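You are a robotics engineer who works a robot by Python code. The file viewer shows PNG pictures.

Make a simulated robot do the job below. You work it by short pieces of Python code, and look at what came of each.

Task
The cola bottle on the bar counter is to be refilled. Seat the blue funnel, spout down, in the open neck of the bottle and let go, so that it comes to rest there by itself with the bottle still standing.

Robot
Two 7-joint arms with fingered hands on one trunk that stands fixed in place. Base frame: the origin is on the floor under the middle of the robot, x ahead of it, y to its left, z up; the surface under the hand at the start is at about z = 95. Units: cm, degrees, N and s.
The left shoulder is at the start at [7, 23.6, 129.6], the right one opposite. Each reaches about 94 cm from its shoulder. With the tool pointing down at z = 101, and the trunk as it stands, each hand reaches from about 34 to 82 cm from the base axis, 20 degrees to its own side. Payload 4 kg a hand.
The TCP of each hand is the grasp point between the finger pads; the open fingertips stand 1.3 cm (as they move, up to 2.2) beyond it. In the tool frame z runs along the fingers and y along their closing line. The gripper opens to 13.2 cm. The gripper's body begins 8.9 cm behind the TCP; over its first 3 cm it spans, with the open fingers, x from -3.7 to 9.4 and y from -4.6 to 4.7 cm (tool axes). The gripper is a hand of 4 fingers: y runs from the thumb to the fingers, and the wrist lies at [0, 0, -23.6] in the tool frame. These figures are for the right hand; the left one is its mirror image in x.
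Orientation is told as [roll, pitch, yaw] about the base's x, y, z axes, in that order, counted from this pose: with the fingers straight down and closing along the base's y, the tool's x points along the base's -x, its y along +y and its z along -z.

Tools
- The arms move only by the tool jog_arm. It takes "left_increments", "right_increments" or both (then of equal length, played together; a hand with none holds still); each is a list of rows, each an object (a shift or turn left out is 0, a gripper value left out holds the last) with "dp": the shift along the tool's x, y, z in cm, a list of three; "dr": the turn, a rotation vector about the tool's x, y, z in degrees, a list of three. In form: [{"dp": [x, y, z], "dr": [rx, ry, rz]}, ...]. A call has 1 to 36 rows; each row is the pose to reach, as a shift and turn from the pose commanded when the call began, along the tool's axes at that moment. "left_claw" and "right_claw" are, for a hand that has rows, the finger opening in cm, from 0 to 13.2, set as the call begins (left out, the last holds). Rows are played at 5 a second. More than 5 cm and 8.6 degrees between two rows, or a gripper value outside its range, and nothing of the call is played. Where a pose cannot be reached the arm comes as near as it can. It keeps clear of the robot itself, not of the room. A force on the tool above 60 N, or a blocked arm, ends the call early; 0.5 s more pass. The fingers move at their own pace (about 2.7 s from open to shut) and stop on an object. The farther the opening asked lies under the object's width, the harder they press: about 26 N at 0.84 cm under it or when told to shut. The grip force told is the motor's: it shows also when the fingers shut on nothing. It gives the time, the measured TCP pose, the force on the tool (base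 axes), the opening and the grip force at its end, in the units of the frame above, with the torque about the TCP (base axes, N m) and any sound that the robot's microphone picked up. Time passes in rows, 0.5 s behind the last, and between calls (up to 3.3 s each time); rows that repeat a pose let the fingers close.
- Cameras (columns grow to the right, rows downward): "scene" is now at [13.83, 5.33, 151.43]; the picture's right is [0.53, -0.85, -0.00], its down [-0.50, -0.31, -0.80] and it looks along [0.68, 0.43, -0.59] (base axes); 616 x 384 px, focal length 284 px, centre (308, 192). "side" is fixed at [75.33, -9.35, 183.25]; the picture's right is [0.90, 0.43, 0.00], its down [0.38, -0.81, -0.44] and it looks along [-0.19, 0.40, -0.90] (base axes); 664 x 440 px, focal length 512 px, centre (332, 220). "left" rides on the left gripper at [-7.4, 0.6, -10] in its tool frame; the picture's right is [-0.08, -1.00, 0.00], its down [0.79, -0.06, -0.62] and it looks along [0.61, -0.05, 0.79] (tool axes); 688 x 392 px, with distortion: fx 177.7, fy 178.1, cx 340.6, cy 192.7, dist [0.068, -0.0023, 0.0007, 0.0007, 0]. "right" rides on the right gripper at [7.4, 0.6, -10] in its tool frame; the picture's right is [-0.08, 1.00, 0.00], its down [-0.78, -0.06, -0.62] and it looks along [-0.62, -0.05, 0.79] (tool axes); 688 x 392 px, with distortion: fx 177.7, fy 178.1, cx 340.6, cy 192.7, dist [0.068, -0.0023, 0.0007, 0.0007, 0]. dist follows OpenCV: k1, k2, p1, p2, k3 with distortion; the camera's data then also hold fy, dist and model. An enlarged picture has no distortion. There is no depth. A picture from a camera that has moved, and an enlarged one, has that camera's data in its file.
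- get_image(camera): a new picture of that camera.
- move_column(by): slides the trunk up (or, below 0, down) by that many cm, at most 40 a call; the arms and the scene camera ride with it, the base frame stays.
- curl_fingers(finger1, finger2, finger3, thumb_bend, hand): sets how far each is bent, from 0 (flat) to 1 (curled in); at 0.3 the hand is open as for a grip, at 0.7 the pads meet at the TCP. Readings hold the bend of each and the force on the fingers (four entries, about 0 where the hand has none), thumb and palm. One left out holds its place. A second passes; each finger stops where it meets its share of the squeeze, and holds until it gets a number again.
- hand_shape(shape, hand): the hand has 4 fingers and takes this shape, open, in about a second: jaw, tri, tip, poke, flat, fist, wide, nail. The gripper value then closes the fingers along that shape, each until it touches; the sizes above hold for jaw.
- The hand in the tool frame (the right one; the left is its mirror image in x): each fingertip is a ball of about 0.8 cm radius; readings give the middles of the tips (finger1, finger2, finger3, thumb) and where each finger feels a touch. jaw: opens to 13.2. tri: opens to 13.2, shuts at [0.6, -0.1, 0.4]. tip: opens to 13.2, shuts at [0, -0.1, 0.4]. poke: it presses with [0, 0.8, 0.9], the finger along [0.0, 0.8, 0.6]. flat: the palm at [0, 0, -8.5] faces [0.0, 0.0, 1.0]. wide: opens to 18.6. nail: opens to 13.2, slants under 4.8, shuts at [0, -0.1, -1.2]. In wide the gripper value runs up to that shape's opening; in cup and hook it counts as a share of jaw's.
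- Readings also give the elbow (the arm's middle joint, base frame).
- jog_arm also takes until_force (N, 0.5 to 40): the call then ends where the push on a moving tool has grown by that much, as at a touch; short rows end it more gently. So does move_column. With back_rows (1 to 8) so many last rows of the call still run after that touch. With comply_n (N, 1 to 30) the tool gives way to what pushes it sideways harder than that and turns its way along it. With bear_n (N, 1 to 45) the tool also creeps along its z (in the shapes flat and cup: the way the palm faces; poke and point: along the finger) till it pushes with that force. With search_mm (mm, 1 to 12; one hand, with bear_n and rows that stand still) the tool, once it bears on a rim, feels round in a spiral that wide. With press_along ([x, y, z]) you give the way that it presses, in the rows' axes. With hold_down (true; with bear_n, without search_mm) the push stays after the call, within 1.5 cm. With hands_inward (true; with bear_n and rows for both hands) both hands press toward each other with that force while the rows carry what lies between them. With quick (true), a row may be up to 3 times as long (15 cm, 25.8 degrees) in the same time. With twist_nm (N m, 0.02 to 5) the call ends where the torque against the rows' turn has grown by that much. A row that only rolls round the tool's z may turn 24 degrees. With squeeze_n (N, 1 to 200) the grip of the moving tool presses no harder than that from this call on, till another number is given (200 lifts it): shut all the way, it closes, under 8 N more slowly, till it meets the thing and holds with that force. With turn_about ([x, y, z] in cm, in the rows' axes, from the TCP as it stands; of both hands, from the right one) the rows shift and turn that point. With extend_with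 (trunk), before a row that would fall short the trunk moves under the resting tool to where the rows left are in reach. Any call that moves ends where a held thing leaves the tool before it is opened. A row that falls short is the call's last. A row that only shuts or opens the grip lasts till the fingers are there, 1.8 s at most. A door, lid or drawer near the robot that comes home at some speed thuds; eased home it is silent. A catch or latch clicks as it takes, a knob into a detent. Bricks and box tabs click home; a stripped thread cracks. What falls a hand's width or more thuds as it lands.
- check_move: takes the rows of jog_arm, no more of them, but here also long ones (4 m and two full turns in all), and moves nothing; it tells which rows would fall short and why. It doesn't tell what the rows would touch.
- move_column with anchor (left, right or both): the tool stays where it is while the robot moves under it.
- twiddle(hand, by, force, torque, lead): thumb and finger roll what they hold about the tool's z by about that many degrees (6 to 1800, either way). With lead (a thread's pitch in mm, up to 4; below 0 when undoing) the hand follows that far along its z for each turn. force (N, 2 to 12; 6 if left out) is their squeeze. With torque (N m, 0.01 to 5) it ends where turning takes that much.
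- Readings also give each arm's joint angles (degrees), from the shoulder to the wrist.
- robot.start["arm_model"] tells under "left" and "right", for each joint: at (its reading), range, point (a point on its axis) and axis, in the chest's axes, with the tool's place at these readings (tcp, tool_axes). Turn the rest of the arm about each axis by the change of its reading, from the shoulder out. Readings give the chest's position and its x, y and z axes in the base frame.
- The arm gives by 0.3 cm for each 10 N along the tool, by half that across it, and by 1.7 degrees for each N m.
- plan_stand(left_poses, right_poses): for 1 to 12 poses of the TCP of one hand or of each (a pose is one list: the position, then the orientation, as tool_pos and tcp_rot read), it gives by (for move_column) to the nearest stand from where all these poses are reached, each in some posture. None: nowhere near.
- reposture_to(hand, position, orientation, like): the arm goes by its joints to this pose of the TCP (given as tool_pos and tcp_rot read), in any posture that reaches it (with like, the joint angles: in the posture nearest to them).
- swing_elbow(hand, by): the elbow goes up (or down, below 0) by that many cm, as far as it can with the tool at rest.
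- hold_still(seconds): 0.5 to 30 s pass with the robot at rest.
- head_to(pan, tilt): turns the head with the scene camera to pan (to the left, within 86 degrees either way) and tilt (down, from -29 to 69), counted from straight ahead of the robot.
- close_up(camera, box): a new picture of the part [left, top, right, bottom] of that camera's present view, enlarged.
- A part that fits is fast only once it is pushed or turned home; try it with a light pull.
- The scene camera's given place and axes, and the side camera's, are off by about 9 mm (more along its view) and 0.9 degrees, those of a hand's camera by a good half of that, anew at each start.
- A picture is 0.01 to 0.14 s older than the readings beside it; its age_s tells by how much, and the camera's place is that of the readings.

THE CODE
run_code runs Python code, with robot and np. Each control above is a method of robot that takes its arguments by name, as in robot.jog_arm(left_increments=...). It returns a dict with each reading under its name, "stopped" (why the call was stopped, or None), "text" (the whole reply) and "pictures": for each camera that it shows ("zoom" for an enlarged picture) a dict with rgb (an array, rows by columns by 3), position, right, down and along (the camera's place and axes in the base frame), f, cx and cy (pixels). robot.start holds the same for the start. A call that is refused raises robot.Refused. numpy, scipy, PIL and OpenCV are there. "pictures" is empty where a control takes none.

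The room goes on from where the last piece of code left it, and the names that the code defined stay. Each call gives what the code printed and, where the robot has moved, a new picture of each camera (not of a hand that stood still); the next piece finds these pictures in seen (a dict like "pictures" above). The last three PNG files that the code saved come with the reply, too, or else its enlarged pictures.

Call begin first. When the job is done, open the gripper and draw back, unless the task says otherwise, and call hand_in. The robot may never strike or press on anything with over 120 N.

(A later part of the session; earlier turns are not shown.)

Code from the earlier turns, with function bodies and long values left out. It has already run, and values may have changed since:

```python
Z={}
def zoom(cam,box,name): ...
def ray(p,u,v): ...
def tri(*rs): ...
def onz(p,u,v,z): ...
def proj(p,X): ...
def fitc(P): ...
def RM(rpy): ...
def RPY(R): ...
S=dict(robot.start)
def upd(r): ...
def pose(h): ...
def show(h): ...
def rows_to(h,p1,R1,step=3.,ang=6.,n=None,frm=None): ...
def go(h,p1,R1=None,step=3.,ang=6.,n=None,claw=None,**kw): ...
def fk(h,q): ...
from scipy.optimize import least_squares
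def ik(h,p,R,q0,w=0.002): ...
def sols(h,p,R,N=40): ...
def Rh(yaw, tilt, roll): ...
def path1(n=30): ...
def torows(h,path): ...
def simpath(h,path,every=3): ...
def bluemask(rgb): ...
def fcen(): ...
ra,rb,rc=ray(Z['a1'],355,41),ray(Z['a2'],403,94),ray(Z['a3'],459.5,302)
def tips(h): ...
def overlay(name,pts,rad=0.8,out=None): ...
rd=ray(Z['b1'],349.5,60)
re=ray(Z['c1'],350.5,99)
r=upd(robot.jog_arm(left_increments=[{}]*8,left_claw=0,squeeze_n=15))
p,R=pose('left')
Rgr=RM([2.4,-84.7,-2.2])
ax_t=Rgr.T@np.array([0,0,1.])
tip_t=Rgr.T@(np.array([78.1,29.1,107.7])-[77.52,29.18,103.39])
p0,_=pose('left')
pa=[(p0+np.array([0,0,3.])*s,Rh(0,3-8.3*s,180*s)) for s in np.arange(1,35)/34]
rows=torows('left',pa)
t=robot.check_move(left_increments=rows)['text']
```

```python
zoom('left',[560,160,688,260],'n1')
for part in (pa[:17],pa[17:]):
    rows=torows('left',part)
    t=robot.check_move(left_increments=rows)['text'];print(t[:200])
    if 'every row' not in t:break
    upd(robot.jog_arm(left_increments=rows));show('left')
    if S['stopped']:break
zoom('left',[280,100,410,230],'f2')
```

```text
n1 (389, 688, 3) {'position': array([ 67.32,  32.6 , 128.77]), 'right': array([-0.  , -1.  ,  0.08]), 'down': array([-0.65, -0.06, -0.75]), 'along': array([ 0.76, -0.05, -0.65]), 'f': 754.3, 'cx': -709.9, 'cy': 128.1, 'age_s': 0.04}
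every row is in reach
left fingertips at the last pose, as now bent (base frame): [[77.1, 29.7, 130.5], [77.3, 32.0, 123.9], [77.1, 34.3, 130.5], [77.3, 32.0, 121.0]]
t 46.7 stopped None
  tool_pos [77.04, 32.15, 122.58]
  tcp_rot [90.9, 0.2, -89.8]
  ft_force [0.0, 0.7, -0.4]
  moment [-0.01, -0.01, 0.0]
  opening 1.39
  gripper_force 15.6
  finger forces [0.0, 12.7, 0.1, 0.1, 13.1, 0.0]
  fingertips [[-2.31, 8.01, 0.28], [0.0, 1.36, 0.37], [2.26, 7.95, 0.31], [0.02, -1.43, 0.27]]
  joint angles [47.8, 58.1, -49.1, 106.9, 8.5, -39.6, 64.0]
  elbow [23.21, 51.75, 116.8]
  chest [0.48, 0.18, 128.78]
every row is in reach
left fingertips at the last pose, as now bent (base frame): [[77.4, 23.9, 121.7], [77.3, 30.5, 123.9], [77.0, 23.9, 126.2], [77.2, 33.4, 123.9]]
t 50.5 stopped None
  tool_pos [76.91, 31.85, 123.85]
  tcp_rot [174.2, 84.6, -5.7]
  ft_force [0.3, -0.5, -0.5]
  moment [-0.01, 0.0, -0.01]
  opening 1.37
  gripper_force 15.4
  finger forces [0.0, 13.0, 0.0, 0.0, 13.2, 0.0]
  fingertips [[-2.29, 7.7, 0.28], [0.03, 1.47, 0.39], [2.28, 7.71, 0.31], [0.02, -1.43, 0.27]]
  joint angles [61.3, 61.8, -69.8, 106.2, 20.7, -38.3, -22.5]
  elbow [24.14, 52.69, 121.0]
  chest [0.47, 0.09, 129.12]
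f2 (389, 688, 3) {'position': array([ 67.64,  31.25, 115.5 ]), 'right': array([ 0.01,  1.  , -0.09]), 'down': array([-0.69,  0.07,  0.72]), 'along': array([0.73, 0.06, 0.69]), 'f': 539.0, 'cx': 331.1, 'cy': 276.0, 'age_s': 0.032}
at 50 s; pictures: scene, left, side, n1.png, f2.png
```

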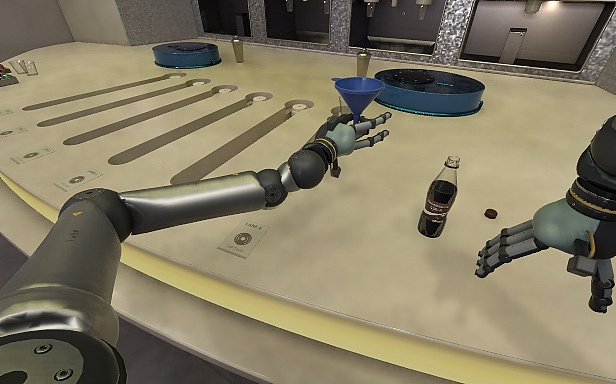

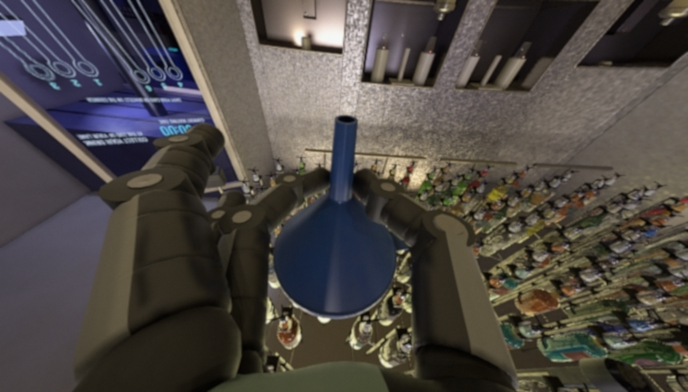

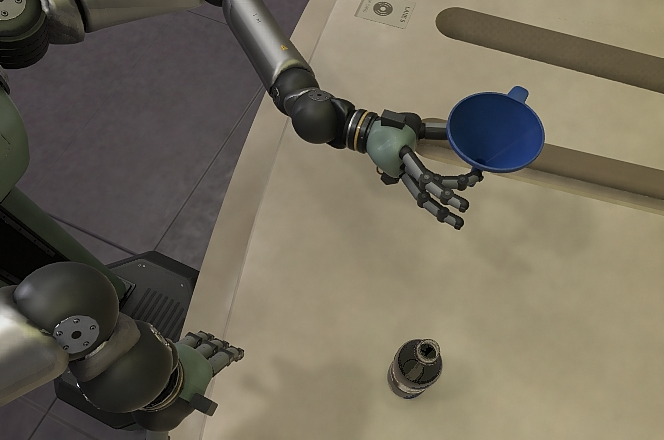

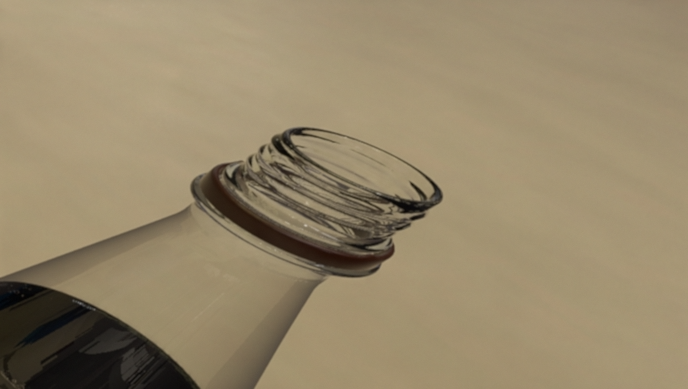

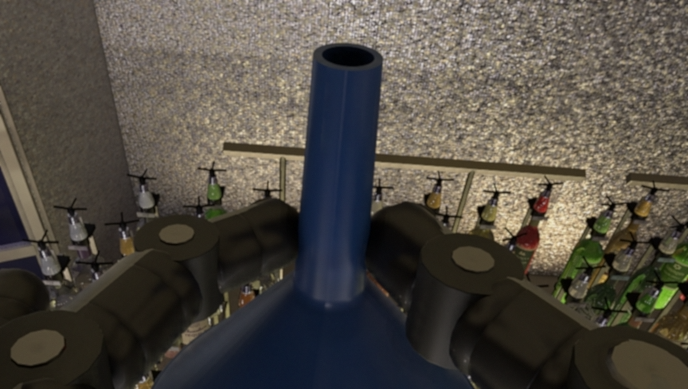

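```python
n1=ray(Z['n1'],361,170)
print(tri(n1,ray(Z['z2'],319,57),ray(Z['z4'],404,143)),tri(n1,ray(Z['z2'],319,57)),tri(n1,ray(Z['z4'],404,143)))
Rf=Rh(-15,-5.3,180)
print('axis',Rf@ax_t)
def zoomat(cam,X,half,name):
    p=robot.get_image(camera=cam)['pictures'][cam];u,v=proj(p,X);H,W=p['rgb'].shape[:2]
    hh=half*H/W
    u=np.clip(u,half,W-half);v=np.clip(v,hh,H-hh)
    return zoom(cam,[int(u-half),int(v-hh),int(u+half),int(v+hh)],name)
N=np.array([80.4,7.4,118.])
go('left',[78,18,126],Rf,step=1.5,ang=3);show('left')
zoomat('left',N,75,'n2')
go('left',[75,8.8,126],Rf,step=1.5,ang=3);show('left')
zoomat('left',N+[0,0,1.5],75,'n3')
```

```text
(array([ 79.98,   7.63, 118.61]), [0.45, 0.54, 0.85]) (array([ 79.65,   7.2 , 118.52]), [0.14, 0.14]) (array([ 79.96,   7.97, 118.98]), [0.58, 0.58])
axis [-0. -0. -1.]
t 52.9 stopped None
  tool_pos [77.99, 18.11, 126.06]
  tcp_rot [-178.5, 84.8, -13.6]
  ft_force [0.1, -0.4, 0.7]
  moment [0.0, 0.03, 0.01]
  opening 1.37
  gripper_force 14.8
  finger forces [0.1, 13.2, 0.0, 0.0, 13.1, 0.1]
  fingertips [[-2.29, 7.7, 0.28], [0.03, 1.47, 0.39], [2.28, 7.71, 0.31], [0.02, -1.43, 0.27]]
  joint angles [66.1, 51.7, -69.3, 104.8, 10.5, -33.1, -20.3]
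  elbow [29.39, 48.88, 120.17]
  chest [0.55, -0.07, 129.0]
n2 (389, 688, 3) {'position': array([ 68.94,  19.92, 117.59]), 'right': array([ 0.27,  0.96, -0.07]), 'down': array([-0.65,  0.24,  0.73]), 'along': array([ 0.72, -0.15,  0.68]), 'f': 846.5, 'cx': 1084.5, 'cy': 848.7, 'age_s': 0.035}
t 54.8 stopped None
  tool_pos [74.77, 8.6, 125.88]
  tcp_rot [-175.9, 84.5, -11.0]
  ft_force [0.2, 0.3, -0.6]
  moment [-0.01, 0.0, -0.01]
  opening 1.37
  gripper_force 15.1
  finger forces [0.1, 13.2, 0.0, 0.0, 13.2, 0.0]
  fingertips [[-2.29, 7.7, 0.28], [0.03, 1.47, 0.39], [2.28, 7.71, 0.31], [0.02, -1.43, 0.27]]
  joint angles [66.7, 42.1, -73.8, 109.2, 19.7, -45.2, -29.9]
  elbow [32.82, 44.28, 118.85]
  chest [0.54, -0.08, 128.98]
n3 (389, 688, 3) {'position': array([ 65.85,  10.62, 117.48]), 'right': array([ 0.27,  0.96, -0.07]), 'down': array([-0.65,  0.23,  0.72]), 'along': array([ 0.71, -0.15,  0.69]), 'f': 837.1, 'cx': 302.2, 'cy': 785.9, 'age_s': 0.037}
at 55 s; pictures: scene, left, side, n2.png, n3.png
```

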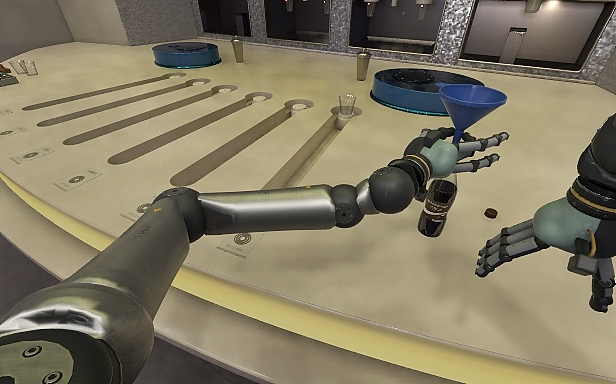

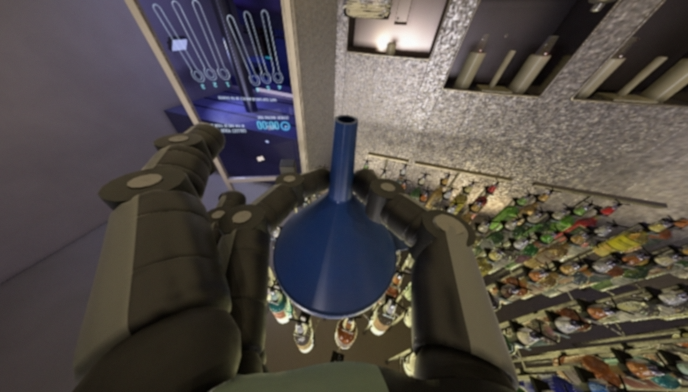

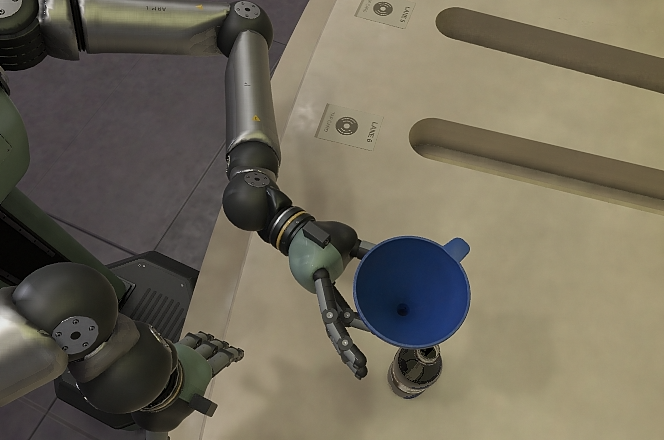

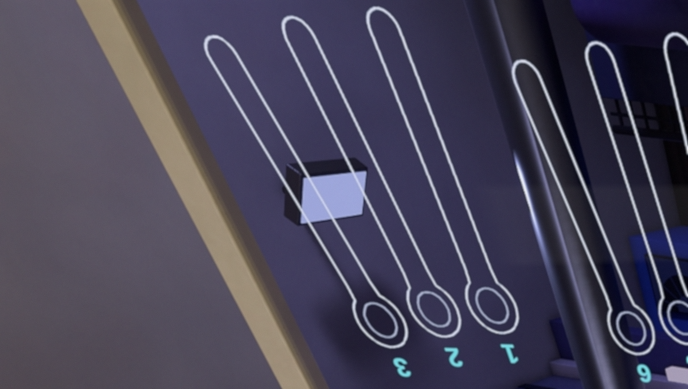

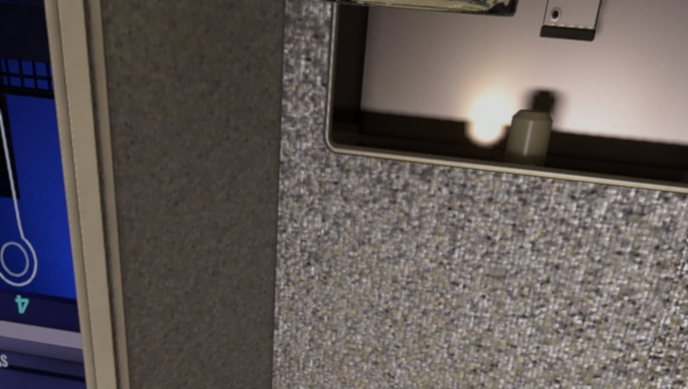

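```python
N=np.array([79.8,7.3,118.3])
go('left',[76,16,122.5],Rf,step=1.2,ang=3);upd(robot.hold_still(seconds=0.5));print(pose('left')[0])
zoomat('left',N,70,'n2')
go('left',[74.5,8.7,122.5],Rf,step=1.2,ang=3);upd(robot.hold_still(seconds=0.5));show('left')
zoomat('left',N+[0,0,1],70,'n3')
```

```text
[ 76.13  16.09 122.52]
n2 (389, 688, 3) {'position': array([ 67.05,  17.85, 114.43]), 'right': array([ 0.27,  0.96, -0.08]), 'down': array([-0.65,  0.24,  0.72]), 'along': array([ 0.71, -0.14,  0.69]), 'f': 891.8, 'cx': 816.6, 'cy': 732.1, 'age_s': 0.017}
t 59.5 stopped None
  tool_pos [74.6, 8.59, 122.37]
  tcp_rot [-177.0, 84.8, -12.2]
  ft_force [-0.4, -0.4, -0.5]
  moment [0.0, 0.02, 0.03]
  opening 1.37
  gripper_force 15.2
  finger forces [0.0, 13.2, 0.0, 0.1, 13.2, 0.0]
  fingertips [[-2.29, 7.7, 0.28], [0.03, 1.47, 0.39], [2.28, 7.71, 0.31], [0.02, -1.43, 0.27]]
  joint angles [62.6, 41.6, -75.3, 108.5, 26.0, -42.6, -34.6]
  elbow [31.98, 44.29, 117.14]
  chest [0.58, 0.05, 129.08]
n3 (389, 688, 3) {'position': array([ 65.48,  10.59, 114.27]), 'right': array([ 0.27,  0.96, -0.07]), 'down': array([-0.65,  0.23,  0.73]), 'along': array([ 0.72, -0.15,  0.68]), 'f': 884.9, 'cx': 327.9, 'cy': 590.3, 'age_s': 0.019}
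at 59 s; pictures: scene, left, side, n2.png, n3.png
```

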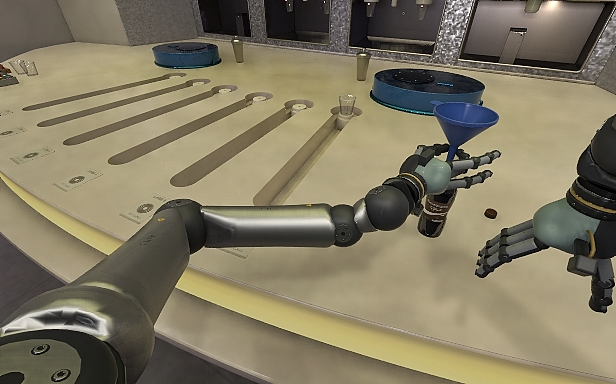

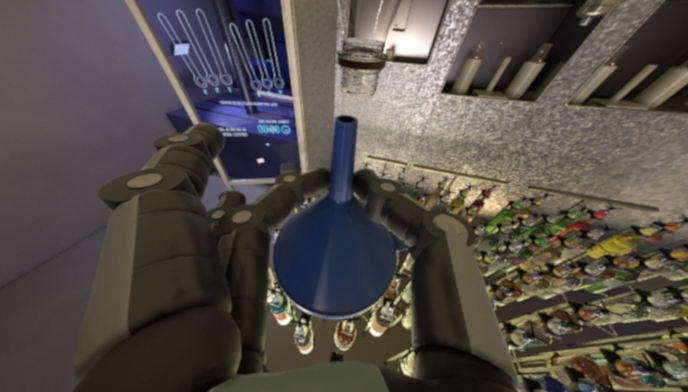

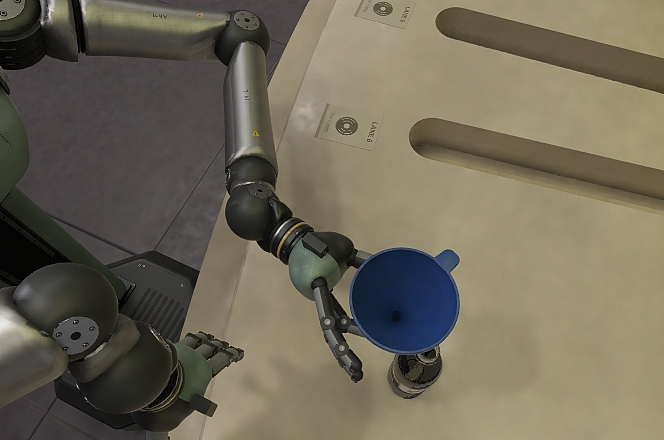

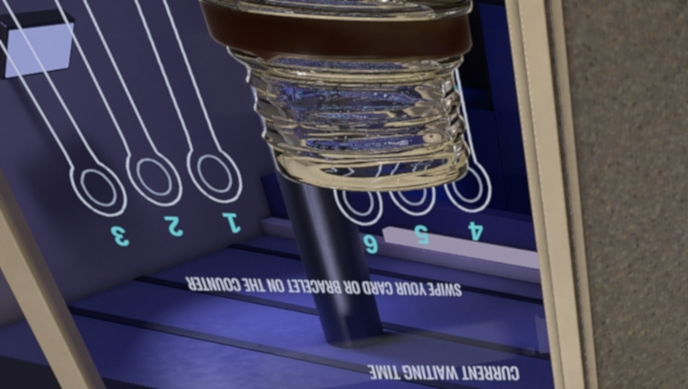

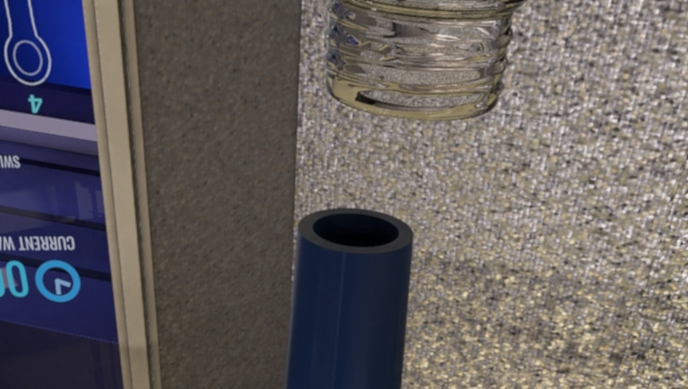

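```python
th=np.linspace(0,2*np.pi,720)
def circ(c,r): return np.c_[c[0]+r*np.cos(th),c[1]+r*np.sin(th),np.full_like(th,c[2])]
obs={'n1':[(281,136),(300,127),(370,144),(420,172),(442,198),(425,210)],
     'n2':[(275,165),(300,181),(380,191),(440,183),(469,163)],
     'n3':[(329,85),(350,105),(420,119),(470,116),(498,101)]}
def res(x,keys):
    out=[]
    for k in keys:
        P=proj(Z[k],circ(x[:3],x[3]))
        for uv in obs[k]: out.append(np.min(np.linalg.norm(P-np.array(uv),axis=1)))
    return np.array(out)
for keys in (['n1','n2','n3'],['n2','n3'],['n1','n3']):
    s=least_squares(res,[79.8,7.3,118.3,1.27],args=(keys,),diff_step=1e-4,x_scale=0.1);print(keys,s.x,np.abs(s.fun).mean().round(1))
print(tri(ray(Z['n2'],372,164),ray(Z['n3'],413.5,93)),tri(ray(Z['n1'],361,169),ray(Z['n2'],372,164),ray(Z['n3'],413.5,93)))
p,R=pose('left');T=p+R@tip_t;print('tip',T,proj(Z['n3'],T),'seen (355.5,231), width 115 ->',115*((T-Z['n3']['position'])@Z['n3']['along'])/Z['n3']['f'])
print('tip width at a1,b1,c1',[w*((np.array([78.18,29.06,107.7])-Z[k]['position'])@Z[k]['along'])/Z[k]['f'] for k,w in (('a1',30),('b1',32),('c1',49.5))])
```

```text
['n1', 'n2', 'n3'] [ 79.04   8.63 118.41   3.08] 11.1
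['n2', 'n3'] [ 69.02   1.46 124.98  38.48] 10.8
['n1', 'n3'] [ 79.43   8.34 118.41   2.69] 10.7
(array([ 79.44,   8.23, 117.7 ]), [0.05, 0.05]) (array([ 79.84,   7.81, 118.14]), [0.76, 0.28, 0.51])
tip [ 75.17   8.52 118.06] [357.86 231.38] seen (355.5,231), width 115 -> 1.2773714211845346
tip width at a1,b1,c1 [np.float64(1.2528172591447706), np.float64(1.2539452708238505), np.float64(1.2774745406929895)]
at 59 s; pictures: none, as the robot has not moved
```

```python
Rr=RM([0,-32,55])
rows=rows_to('right',[64,-16,114],Rr,step=1.5,ang=4)
t=robot.check_move(right_increments=rows)['text'];print(t)
if 'every row' in t:
    upd(robot.jog_arm(right_increments=rows));show('right')
    upd(robot.hold_still(seconds=0.5));print(pose('left')[0])
    zoomat('right',[78,8,119],58,'r1')
    zoomat('left',N+[0,0,1],70,'n4')
```

```text
every row is in reach
right fingertips at the last pose, as now bent (base frame): [[56.9, -13.2, 112.5], [58.0, -11.6, 113.7], [59.1, -10.0, 115.0], [70.2, -20.1, 113.9]]
t 63.7 stopped None
  tool_pos [63.91, -15.98, 114.25]
  tcp_rot [-0.3, -32.0, 55.4]
  ft_force [0.0, -0.1, 0.1]
  moment [-0.02, 0.0, -0.01]
  opening 13.2
  gripper_force 0.0
  finger forces [0.0, 0.0, 0.0, 0.0, 0.1, 0.0]
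  fingertips [[2.24, 7.47, 0.52], [0.02, 7.36, 0.49], [-2.31, 7.26, 0.53], [0.0, -7.54, 0.45]]
  joint angles [120.4, 45.9, -113.7, 97.8, -52.0, 20.5, 5.1]
  elbow [30.39, -46.52, 140.93]
  chest [0.54, -0.09, 128.82]
[ 74.53   8.56 122.44]
r1 (389, 688, 3) {'position': array([ 56.82, -24.97, 118.82]), 'right': array([-0.78,  0.62,  0.04]), 'down': array([0.24, 0.24, 0.94]), 'along': array([ 0.57,  0.74, -0.34]), 'f': 1066.6, 'cx': 230.4, 'cy': -189.1, 'age_s': 0.037}
n4 (389, 688, 3) {'position': array([ 65.46,  10.55, 114.03]), 'right': array([ 0.27,  0.96, -0.07]), 'down': array([-0.65,  0.23,  0.73]), 'along': array([ 0.71, -0.15,  0.68]), 'f': 884.9, 'cx': 322.9, 'cy': 576.2, 'age_s': 0.041}
at 64 s; pictures: scene, right, side, r1.png, n4.png
```

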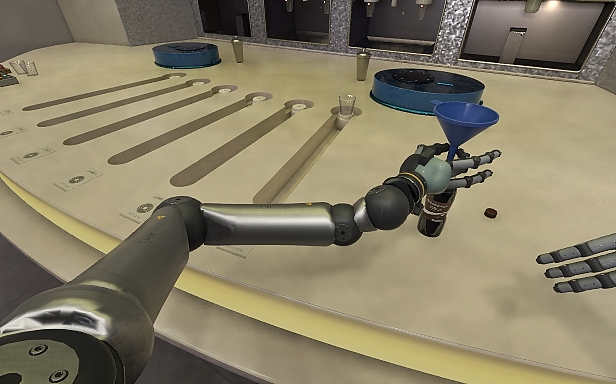

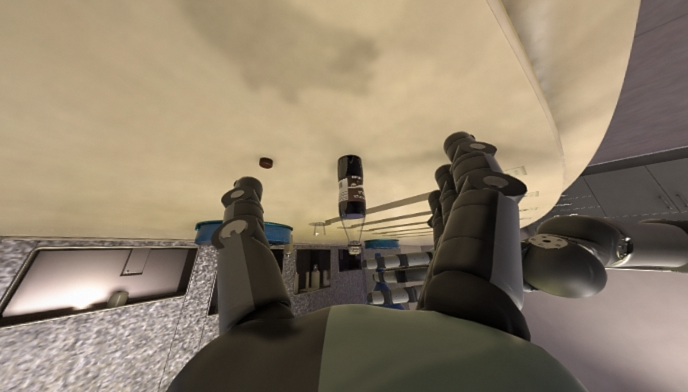

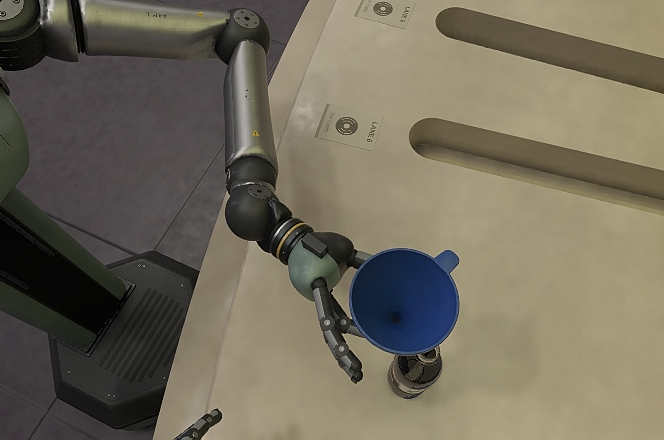

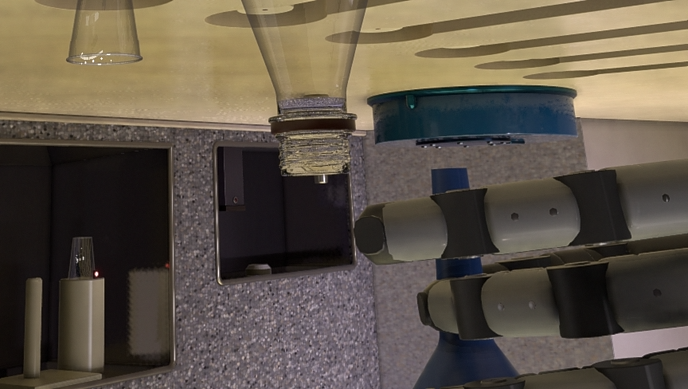

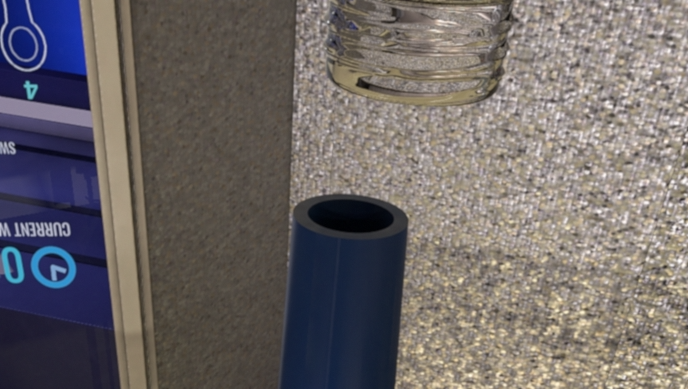

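```python
nk=tri(ray(Z['r1'],315,176),ray(Z['n4'],413.5,79));tp=tri(ray(Z['r1'],449.5,168),ray(Z['n4'],350.5,217))
print(nk,tp,nk[0]-tp[0])
d=nk[0]-tp[0]
p,R=pose('left')
go('left',p+[0,0,1.6],Rf,step=0.8)
go('left',p+[d[0],d[1],1.6],Rf,step=0.8);upd(robot.hold_still(seconds=0.5));show('left')
zoomat('right',[80,8,119.5],58,'r2')
zoomat('left',nk[0]+[0,0,1.5],100,'n5')
```

```text
(array([ 79.52,   8.28, 117.83]), [0.38, 0.38]) (array([ 74.4 ,   8.64, 117.88]), [0.31, 0.31]) [ 5.11 -0.36 -0.04]
t 67.9 stopped None
  tool_pos [79.67, 8.19, 123.98]
  tcp_rot [179.8, 84.7, -15.0]
  ft_force [0.8, 0.0, -0.3]
  moment [0.01, 0.01, 0.01]
  opening 1.37
  gripper_force 15.2
  finger forces [0.1, 13.1, 0.0, 0.1, 13.2, 0.1]
  fingertips [[-2.29, 7.7, 0.28], [0.03, 1.47, 0.39], [2.28, 7.71, 0.31], [0.02, -1.43, 0.27]]
  joint angles [66.2, 36.8, -73.3, 98.1, 19.3, -39.1, -29.4]
  elbow [34.38, 42.07, 117.84]
  chest [0.57, -0.09, 128.82]
r2 (389, 688, 3) {'position': array([ 56.82, -24.98, 118.82]), 'right': array([-0.78,  0.62,  0.04]), 'down': array([0.24, 0.24, 0.94]), 'along': array([ 0.57,  0.74, -0.34]), 'f': 1059.6, 'cx': 277.8, 'cy': -201.2, 'age_s': 0.042}
n5 (389, 688, 3) {'position': array([ 70.5 ,   9.98, 115.69]), 'right': array([ 0.26,  0.96, -0.08]), 'down': array([-0.65,  0.23,  0.72]), 'along': array([ 0.71, -0.14,  0.69]), 'f': 624.1, 'cx': 319.8, 'cy': 438.0, 'age_s': 0.045}
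at 68 s; pictures: scene, left, side, r2.png, n5.png
```

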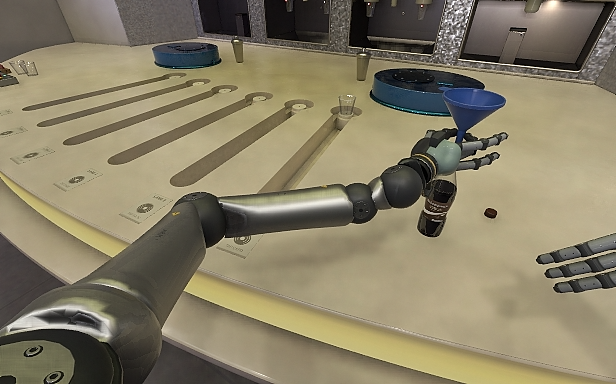

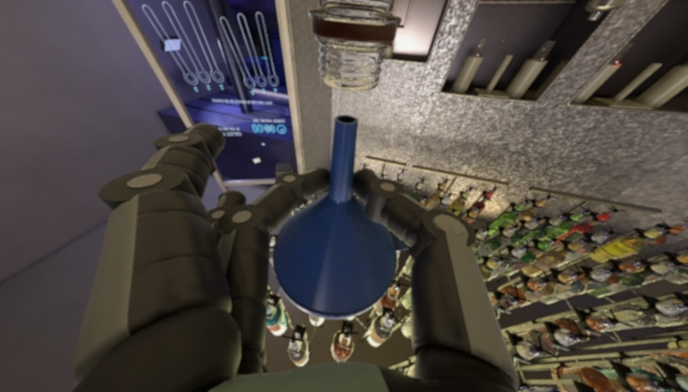

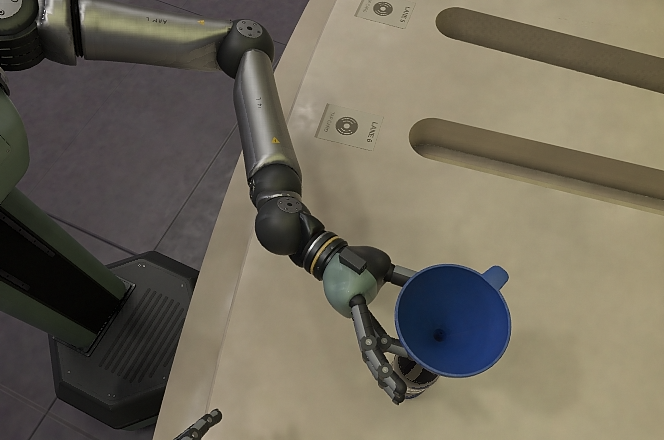

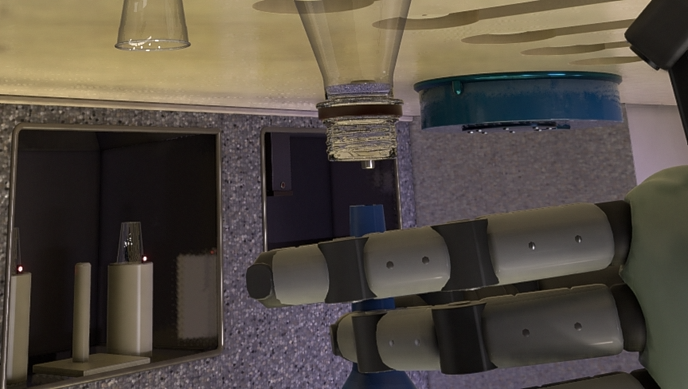

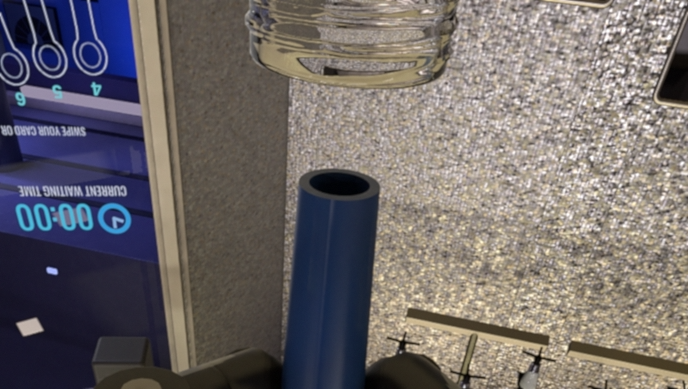

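```python
nk2=tri(ray(Z['r2'],362.5,160),ray(Z['n5'],348.5,60));tp2=tri(ray(Z['r2'],366.5,206),ray(Z['n5'],339.5,185))
d=nk2[0]-tp2[0];print(nk2,tp2,d)
p,R=pose('left');print(R@ax_t)
Pal=p+[d[0],d[1],0];Ztop=p[2]+d[2]  # TCP height where the tip is level with the mouth
if np.linalg.norm(d[:2])<0.35:
    go('left',Pal+[0,0,-0.7],R,step=0.35)
    go('left',[Pal[0],Pal[1],Ztop-1.0],R,step=0.25,until_force=2.5);show('left')
    upd(robot.hold_still(seconds=0.5));print(S['left_ft_force'])
zoomat('right',[80,8,119.5],58,'r3')
zoomat('left',nk[0]+[0,0,1.0],100,'n6')
```

```text
(array([ 79.36,   8.15, 117.9 ]), [0.26, 0.26]) (array([ 79.38,   8.2 , 119.47]), [0.24, 0.24]) [-0.02 -0.04 -1.57]
[-0. -0. -1.]
t 70.9 stopped None
  tool_pos [79.55, 8.06, 121.21]
  tcp_rot [179.8, 84.7, -15.4]
  ft_force [0.6, -0.1, -0.6]
  moment [0.04, -0.03, -0.02]
  opening 1.37
  gripper_force 15.3
  finger forces [0.0, 13.2, 0.0, 0.0, 13.2, 0.0]
  fingertips [[-2.29, 7.7, 0.28], [0.03, 1.47, 0.39], [2.28, 7.71, 0.31], [0.02, -1.43, 0.27]]
  joint angles [64.9, 36.9, -76.1, 97.0, 22.9, -36.9, -30.1]
  elbow [34.36, 42.17, 117.23]
  chest [0.56, -0.09, 128.77]
[0.2, -0.4, -0.8]
r3 (389, 688, 3) {'position': array([ 56.82, -24.98, 118.82]), 'right': array([-0.78,  0.62,  0.04]), 'down': array([0.24, 0.24, 0.94]), 'along': array([ 0.57,  0.74, -0.34]), 'f': 1059.6, 'cx': 277.8, 'cy': -201.2, 'age_s': 0.046}
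n6 (389, 688, 3) {'position': array([ 70.45,  10.13, 113.02]), 'right': array([ 0.27,  0.96, -0.08]), 'down': array([-0.65,  0.24,  0.72]), 'along': array([ 0.71, -0.14,  0.69]), 'f': 615.2, 'cx': 336.5, 'cy': 315.0, 'age_s': 0.016}
at 71 s; pictures: scene, left, side, r3.png, n6.png
```

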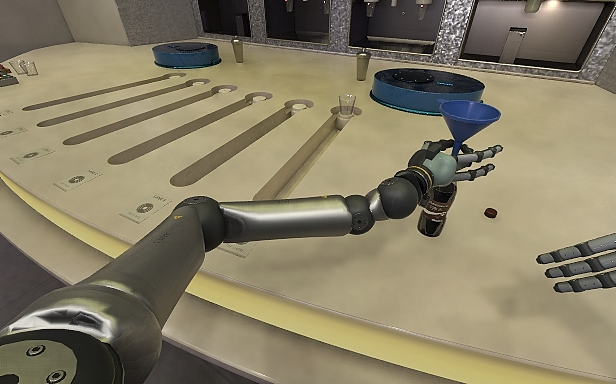

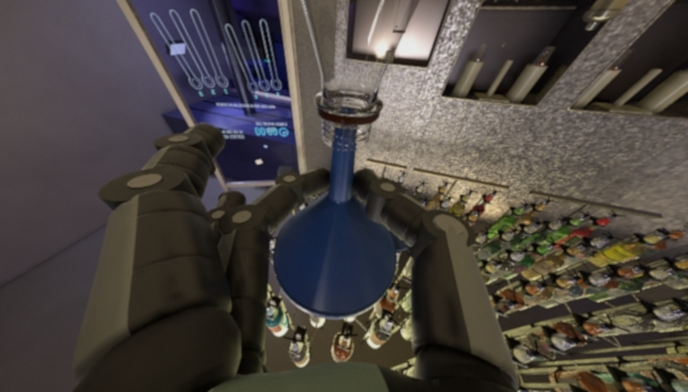

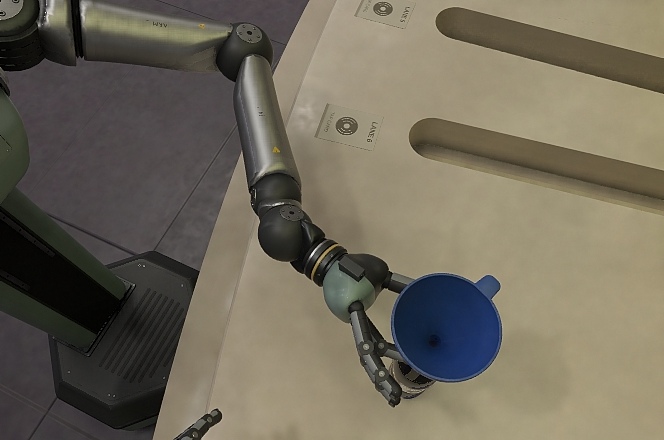

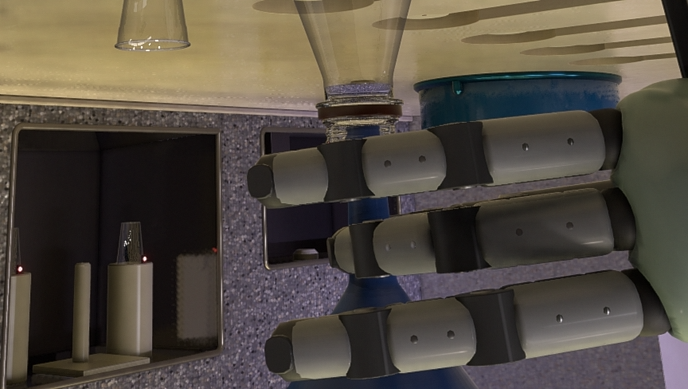

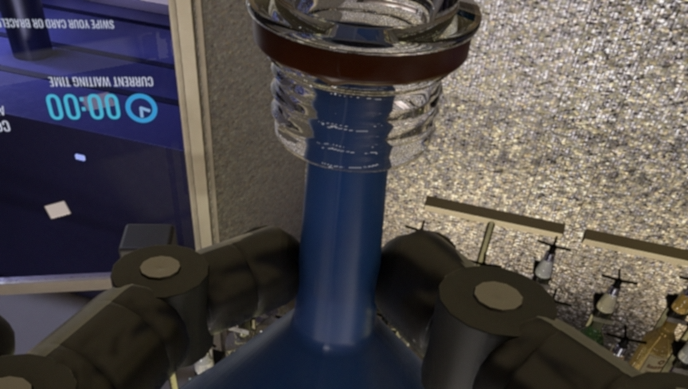

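```python
p,R=pose('left')
go('left',[p[0]+0.05,p[1]+0.13,Ztop-2.75],R,step=0.25,until_force=2.5)
upd(robot.hold_still(seconds=0.5));show('left')
zoomat('right',[80,8,119.5],58,'r4')
zoomat('left',nk[0]+[0,0,0.5],100,'n7')
```

```text
t 73.7 stopped None
  tool_pos [79.65, 8.31, 119.74]
  tcp_rot [-180.0, 84.7, -15.1]
  ft_force [-0.8, 0.2, -0.6]
  moment [0.0, -0.01, -0.02]
  opening 1.37
  gripper_force 14.8
  finger forces [0.0, 13.4, 0.0, 0.0, 13.2, 0.0]
  fingertips [[-2.29, 7.7, 0.28], [0.03, 1.47, 0.39], [2.28, 7.71, 0.31], [0.02, -1.43, 0.27]]
  joint angles [63.7, 36.7, -76.8, 96.1, 24.7, -35.6, -31.0]
  elbow [33.86, 41.98, 116.4]
  chest [0.56, -0.1, 128.77]
r4 (389, 688, 3) {'position': array([ 56.82, -24.98, 118.81]), 'right': array([-0.78,  0.62,  0.04]), 'down': array([0.24, 0.24, 0.94]), 'along': array([ 0.57,  0.74, -0.34]), 'f': 1065.2, 'cx': 277.5, 'cy': -206.3, 'age_s': 0.025}
n7 (389, 688, 3) {'position': array([ 70.6 ,  10.19, 111.36]), 'right': array([ 0.27,  0.96, -0.08]), 'down': array([-0.65,  0.24,  0.72]), 'along': array([ 0.71, -0.14,  0.68]), 'f': 612.3, 'cx': 346.1, 'cy': 257.2, 'age_s': 0.029}
at 74 s; pictures: scene, left, side, r4.png, n7.png
```

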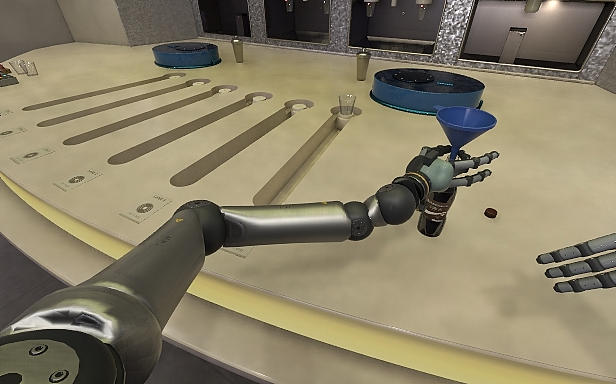

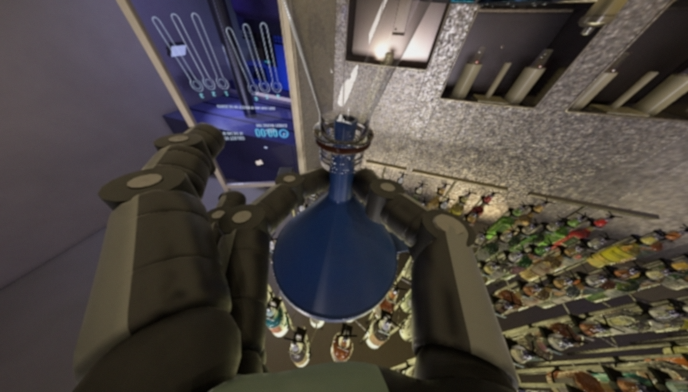

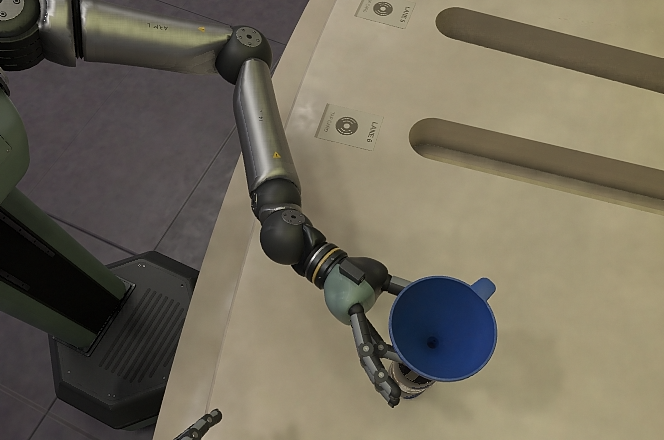

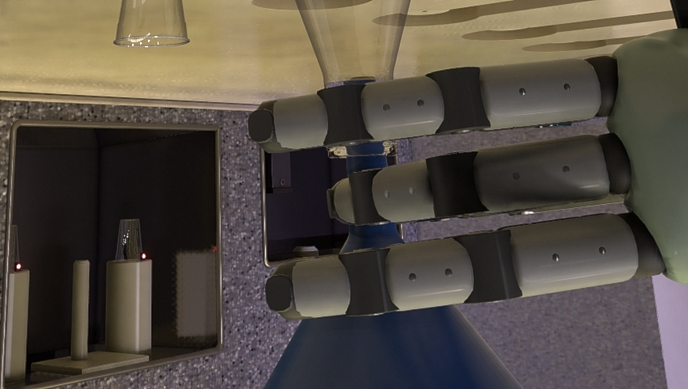

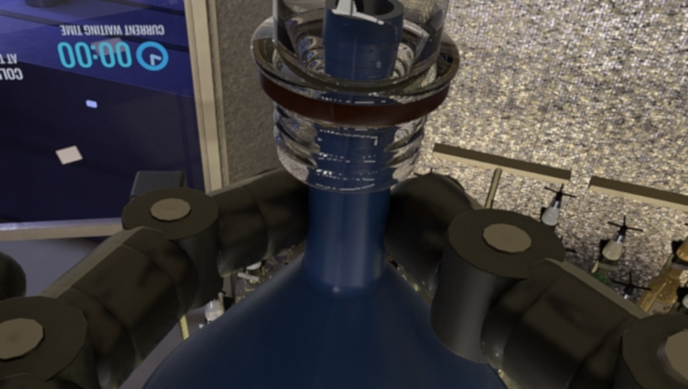

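```python
for c in (2.1,2.8,3.6,4.4,5.2,6.2):
    r=upd(robot.jog_arm(left_increments=[{}]*2,left_claw=c))
    print(c,S['left_opening'],S['left_finger forces'],S['left_ft_force'],r['stopped'],[l for l in r['text'].split('\n') if 'sound' in l or 'heard' in l])
zoomat('right',[80,8,120.5],58,'r5')
zoomat('left',nk[0]+[0,0,1.5],120,'n8')
```

```text
2.1 2.15 [0.0, 0.1, 0.1, 0.0, 0.1, 0.1] [-0.2, -0.2, 0.3] None []
2.8 2.86 [0.0, 0.2, 0.1, 0.1, 0.2, 0.0] [0.1, -0.8, -1.0] None []
3.6 3.62 [0.0, 0.1, 0.0, 0.1, 0.1, 0.1] [-1.0, 0.1, -0.3] None []
4.4 4.39 [0.0, 0.1, 0.1, 0.0, 0.0, 0.0] [-0.3, -0.2, -0.5] None []
5.2 5.09 [0.1, 0.0, 0.1, 0.0, 0.0, 0.0] [0.2, 0.7, 0.7] None []
6.2 6.12 [0.0, 0.0, 0.1, 0.0, 0.1, 0.0] [-0.2, -0.3, -1.1] None []
r5 (389, 688, 3) {'position': array([ 56.81, -24.98, 118.82]), 'right': array([-0.78,  0.62,  0.04]), 'down': array([0.24, 0.24, 0.94]), 'along': array([ 0.57,  0.74, -0.34]), 'f': 1066.6, 'cx': 277.4, 'cy': -235.6, 'age_s': 0.031}
n8 (389, 688, 3) {'position': array([ 70.59,  10.21, 111.37]), 'right': array([ 0.27,  0.96, -0.08]), 'down': array([-0.65,  0.24,  0.72]), 'along': array([ 0.71, -0.14,  0.68]), 'f': 510.3, 'cx': 348.6, 'cy': 214.3, 'age_s': 0.035}
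at 79 s; pictures: scene, left, side, r5.png, n8.png
```

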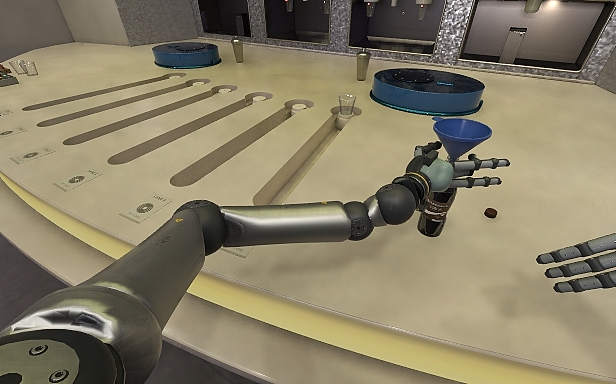

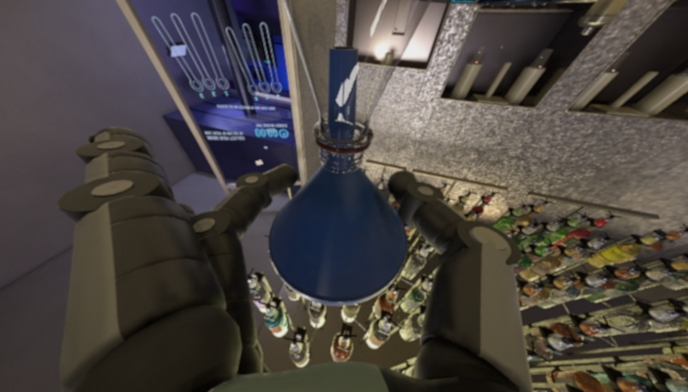

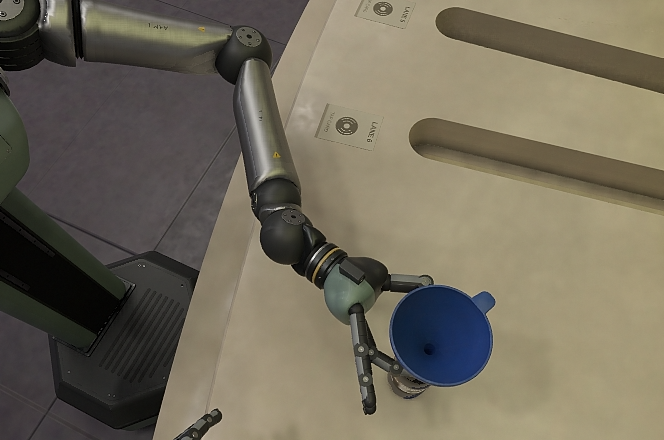

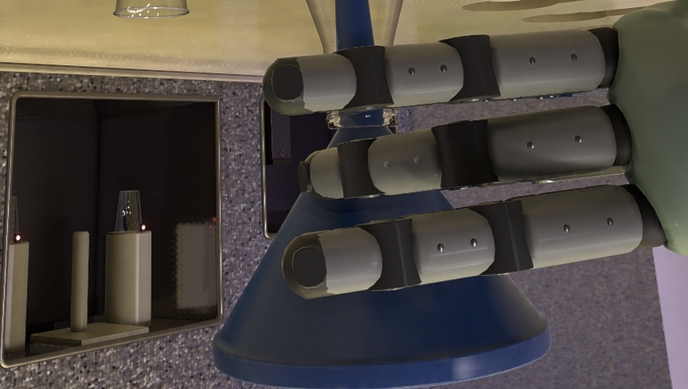

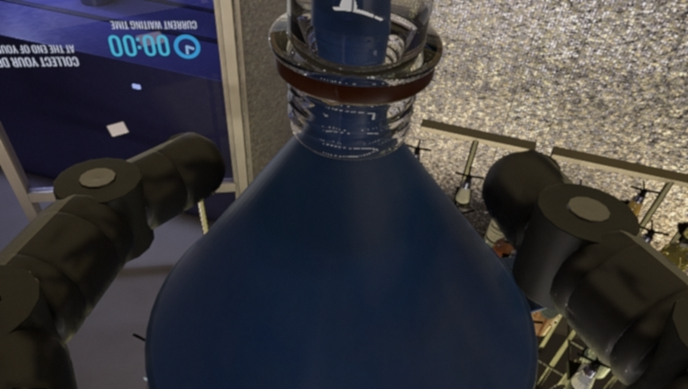

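```python
upd(robot.jog_arm(left_increments=[{}]*8,left_claw=13.2));print(S['left_opening'],S['left_finger forces'])
p,R=pose('left')
h=np.array([np.cos(np.radians(-15)),np.sin(np.radians(-15)),0])
rows=rows_to('left',p-11*h,R,step=1.0)
t=robot.check_move(left_increments=rows)['text'];print(t[:150])
if 'every row' in t:
    upd(robot.jog_arm(left_increments=rows));show('left')
    zoomat('right',[80,8,118],70,'r6')
    rows=rows_to('left',[64,27,122],Rh(-10,5,180),step=2)
    t=robot.check_move(left_increments=rows)['text'];print(t[:150])
    if 'every row' in t: upd(robot.jog_arm(left_increments=rows))
    upd(robot.hold_still(seconds=4));show('left')
    zoomat('right',[80,8,118],70,'r7')
    zoom('scene',[380,105,520,250],'s1')
```

```text
13.15 [0.1, 0.0, 0.0, 0.0, 0.0, 0.0]
every row is in reach
left fingertips at the last pose, as now bent (base frame): [[65.4, 1.5, 117.4], [67.6, 3.9, 119.8], [65.0, 1.6, 121.9], [71.3, 
t 85.1 stopped None
  tool_pos [69.13, 11.18, 119.66]
  tcp_rot [-180.0, 84.7, -15.1]
  ft_force [-0.3, 0.9, -0.9]
  moment [-0.03, 0.0, 0.01]
  opening 13.15
  gripper_force 0.1
  finger forces [0.1, 0.1, 0.0, 0.0, 0.1, 0.1]
  fingertips [[-2.29, 10.3, -1.22], [0.0, 7.45, 0.47], [2.32, 10.3, -1.23], [0.03, -7.59, 0.38]]
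  joint angles [57.8, 48.6, -79.1, 118.6, 36.7, -42.3, -41.3]
  elbow [28.43, 47.39, 115.73]
  chest [0.49, -0.06, 128.84]
r6 (389, 688, 3) {'position': array([ 56.8 , -24.95, 118.83]), 'right': array([-0.78,  0.62,  0.04]), 'down': array([0.24, 0.24, 0.94]), 'along': array([ 0.57,  0.74, -0.34]), 'f': 884.0, 'cx': 294.0, 'cy': -98.9, 'age_s': 0.035}
every row is in reach
left fingertips at the last pose, as now bent (base frame): [[60.7, 17.1, 119.9], [63.1, 19.6, 122.1], [61.1, 17.0, 124.5], [65.
t 91.8 stopped None
  tool_pos [63.75, 26.97, 122.33]
  tcp_rot [0.5, 84.8, 170.5]
  ft_force [-0.1, 0.2, -0.6]
  moment [-0.01, 0.01, 0.0]
  opening 13.15
  gripper_force 0.1
  finger forces [0.0, 0.0, 0.0, 0.0, 0.0, 0.0]
  fingertips [[-2.29, 10.3, -1.22], [0.0, 7.45, 0.47], [2.32, 10.3, -1.23], [0.03, -7.59, 0.38]]
  joint angles [63.2, 79.7, -70.5, 132.2, 2.4, -41.8, -6.3]
  elbow [15.82, 57.35, 126.06]
  chest [0.51, 0.03, 129.04]
r7 (389, 688, 3) {'position': array([ 56.86, -25.11, 118.96]), 'right': array([-0.78,  0.62,  0.04]), 'down': array([0.24, 0.25, 0.94]), 'along': array([ 0.57,  0.74, -0.34]), 'f': 884.0, 'cx': 289.4, 'cy': -98.9, 'age_s': 0.026}
s1 (384, 616, 3) {'position': array([ 13.77,   5.25, 150.89]), 'right': array([ 0.53, -0.85, -0.  ]), 'down': array([-0.5 , -0.31, -0.8 ]), 'along': array([ 0.68,  0.43, -0.59]), 'f': 753.2, 'cx': -68.1, 'cy': 230.4, 'age_s': 0.039}
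at 92 s; pictures: scene, left, side, r6.png, r7.png, s1.png
```

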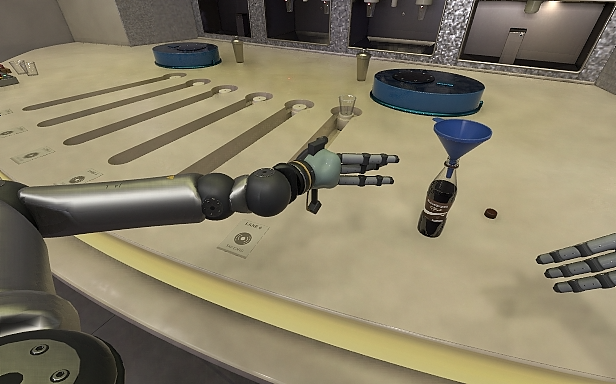

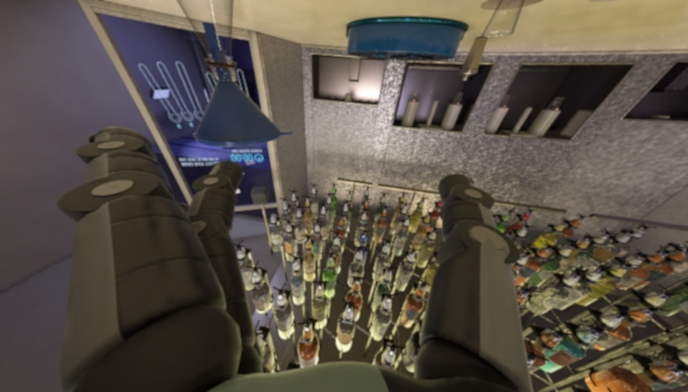

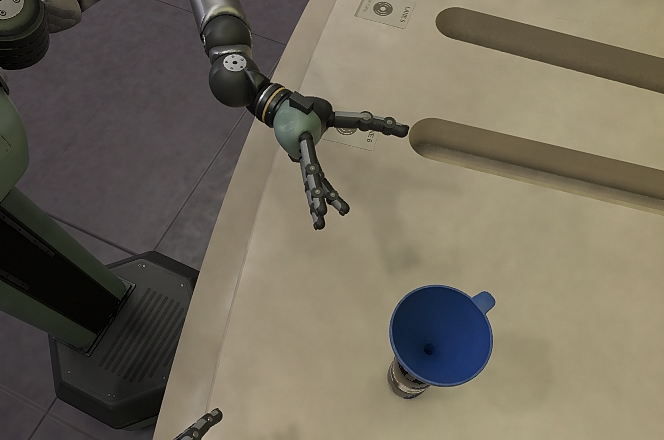

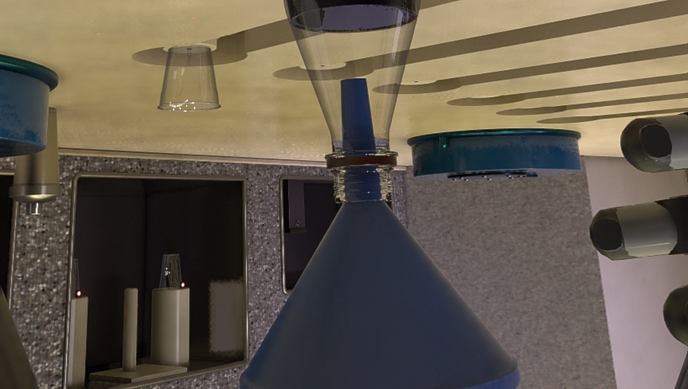

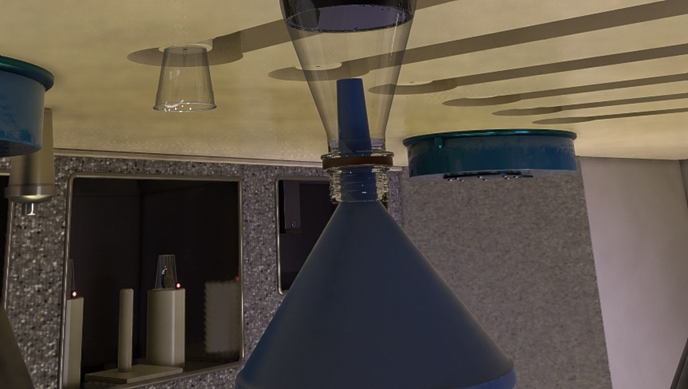

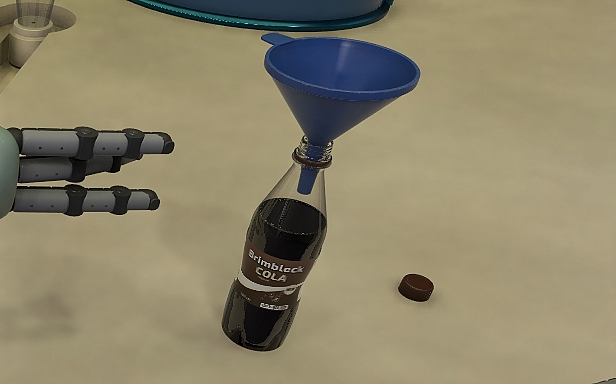

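Request:
hand_in()

```text
Handed in.
```

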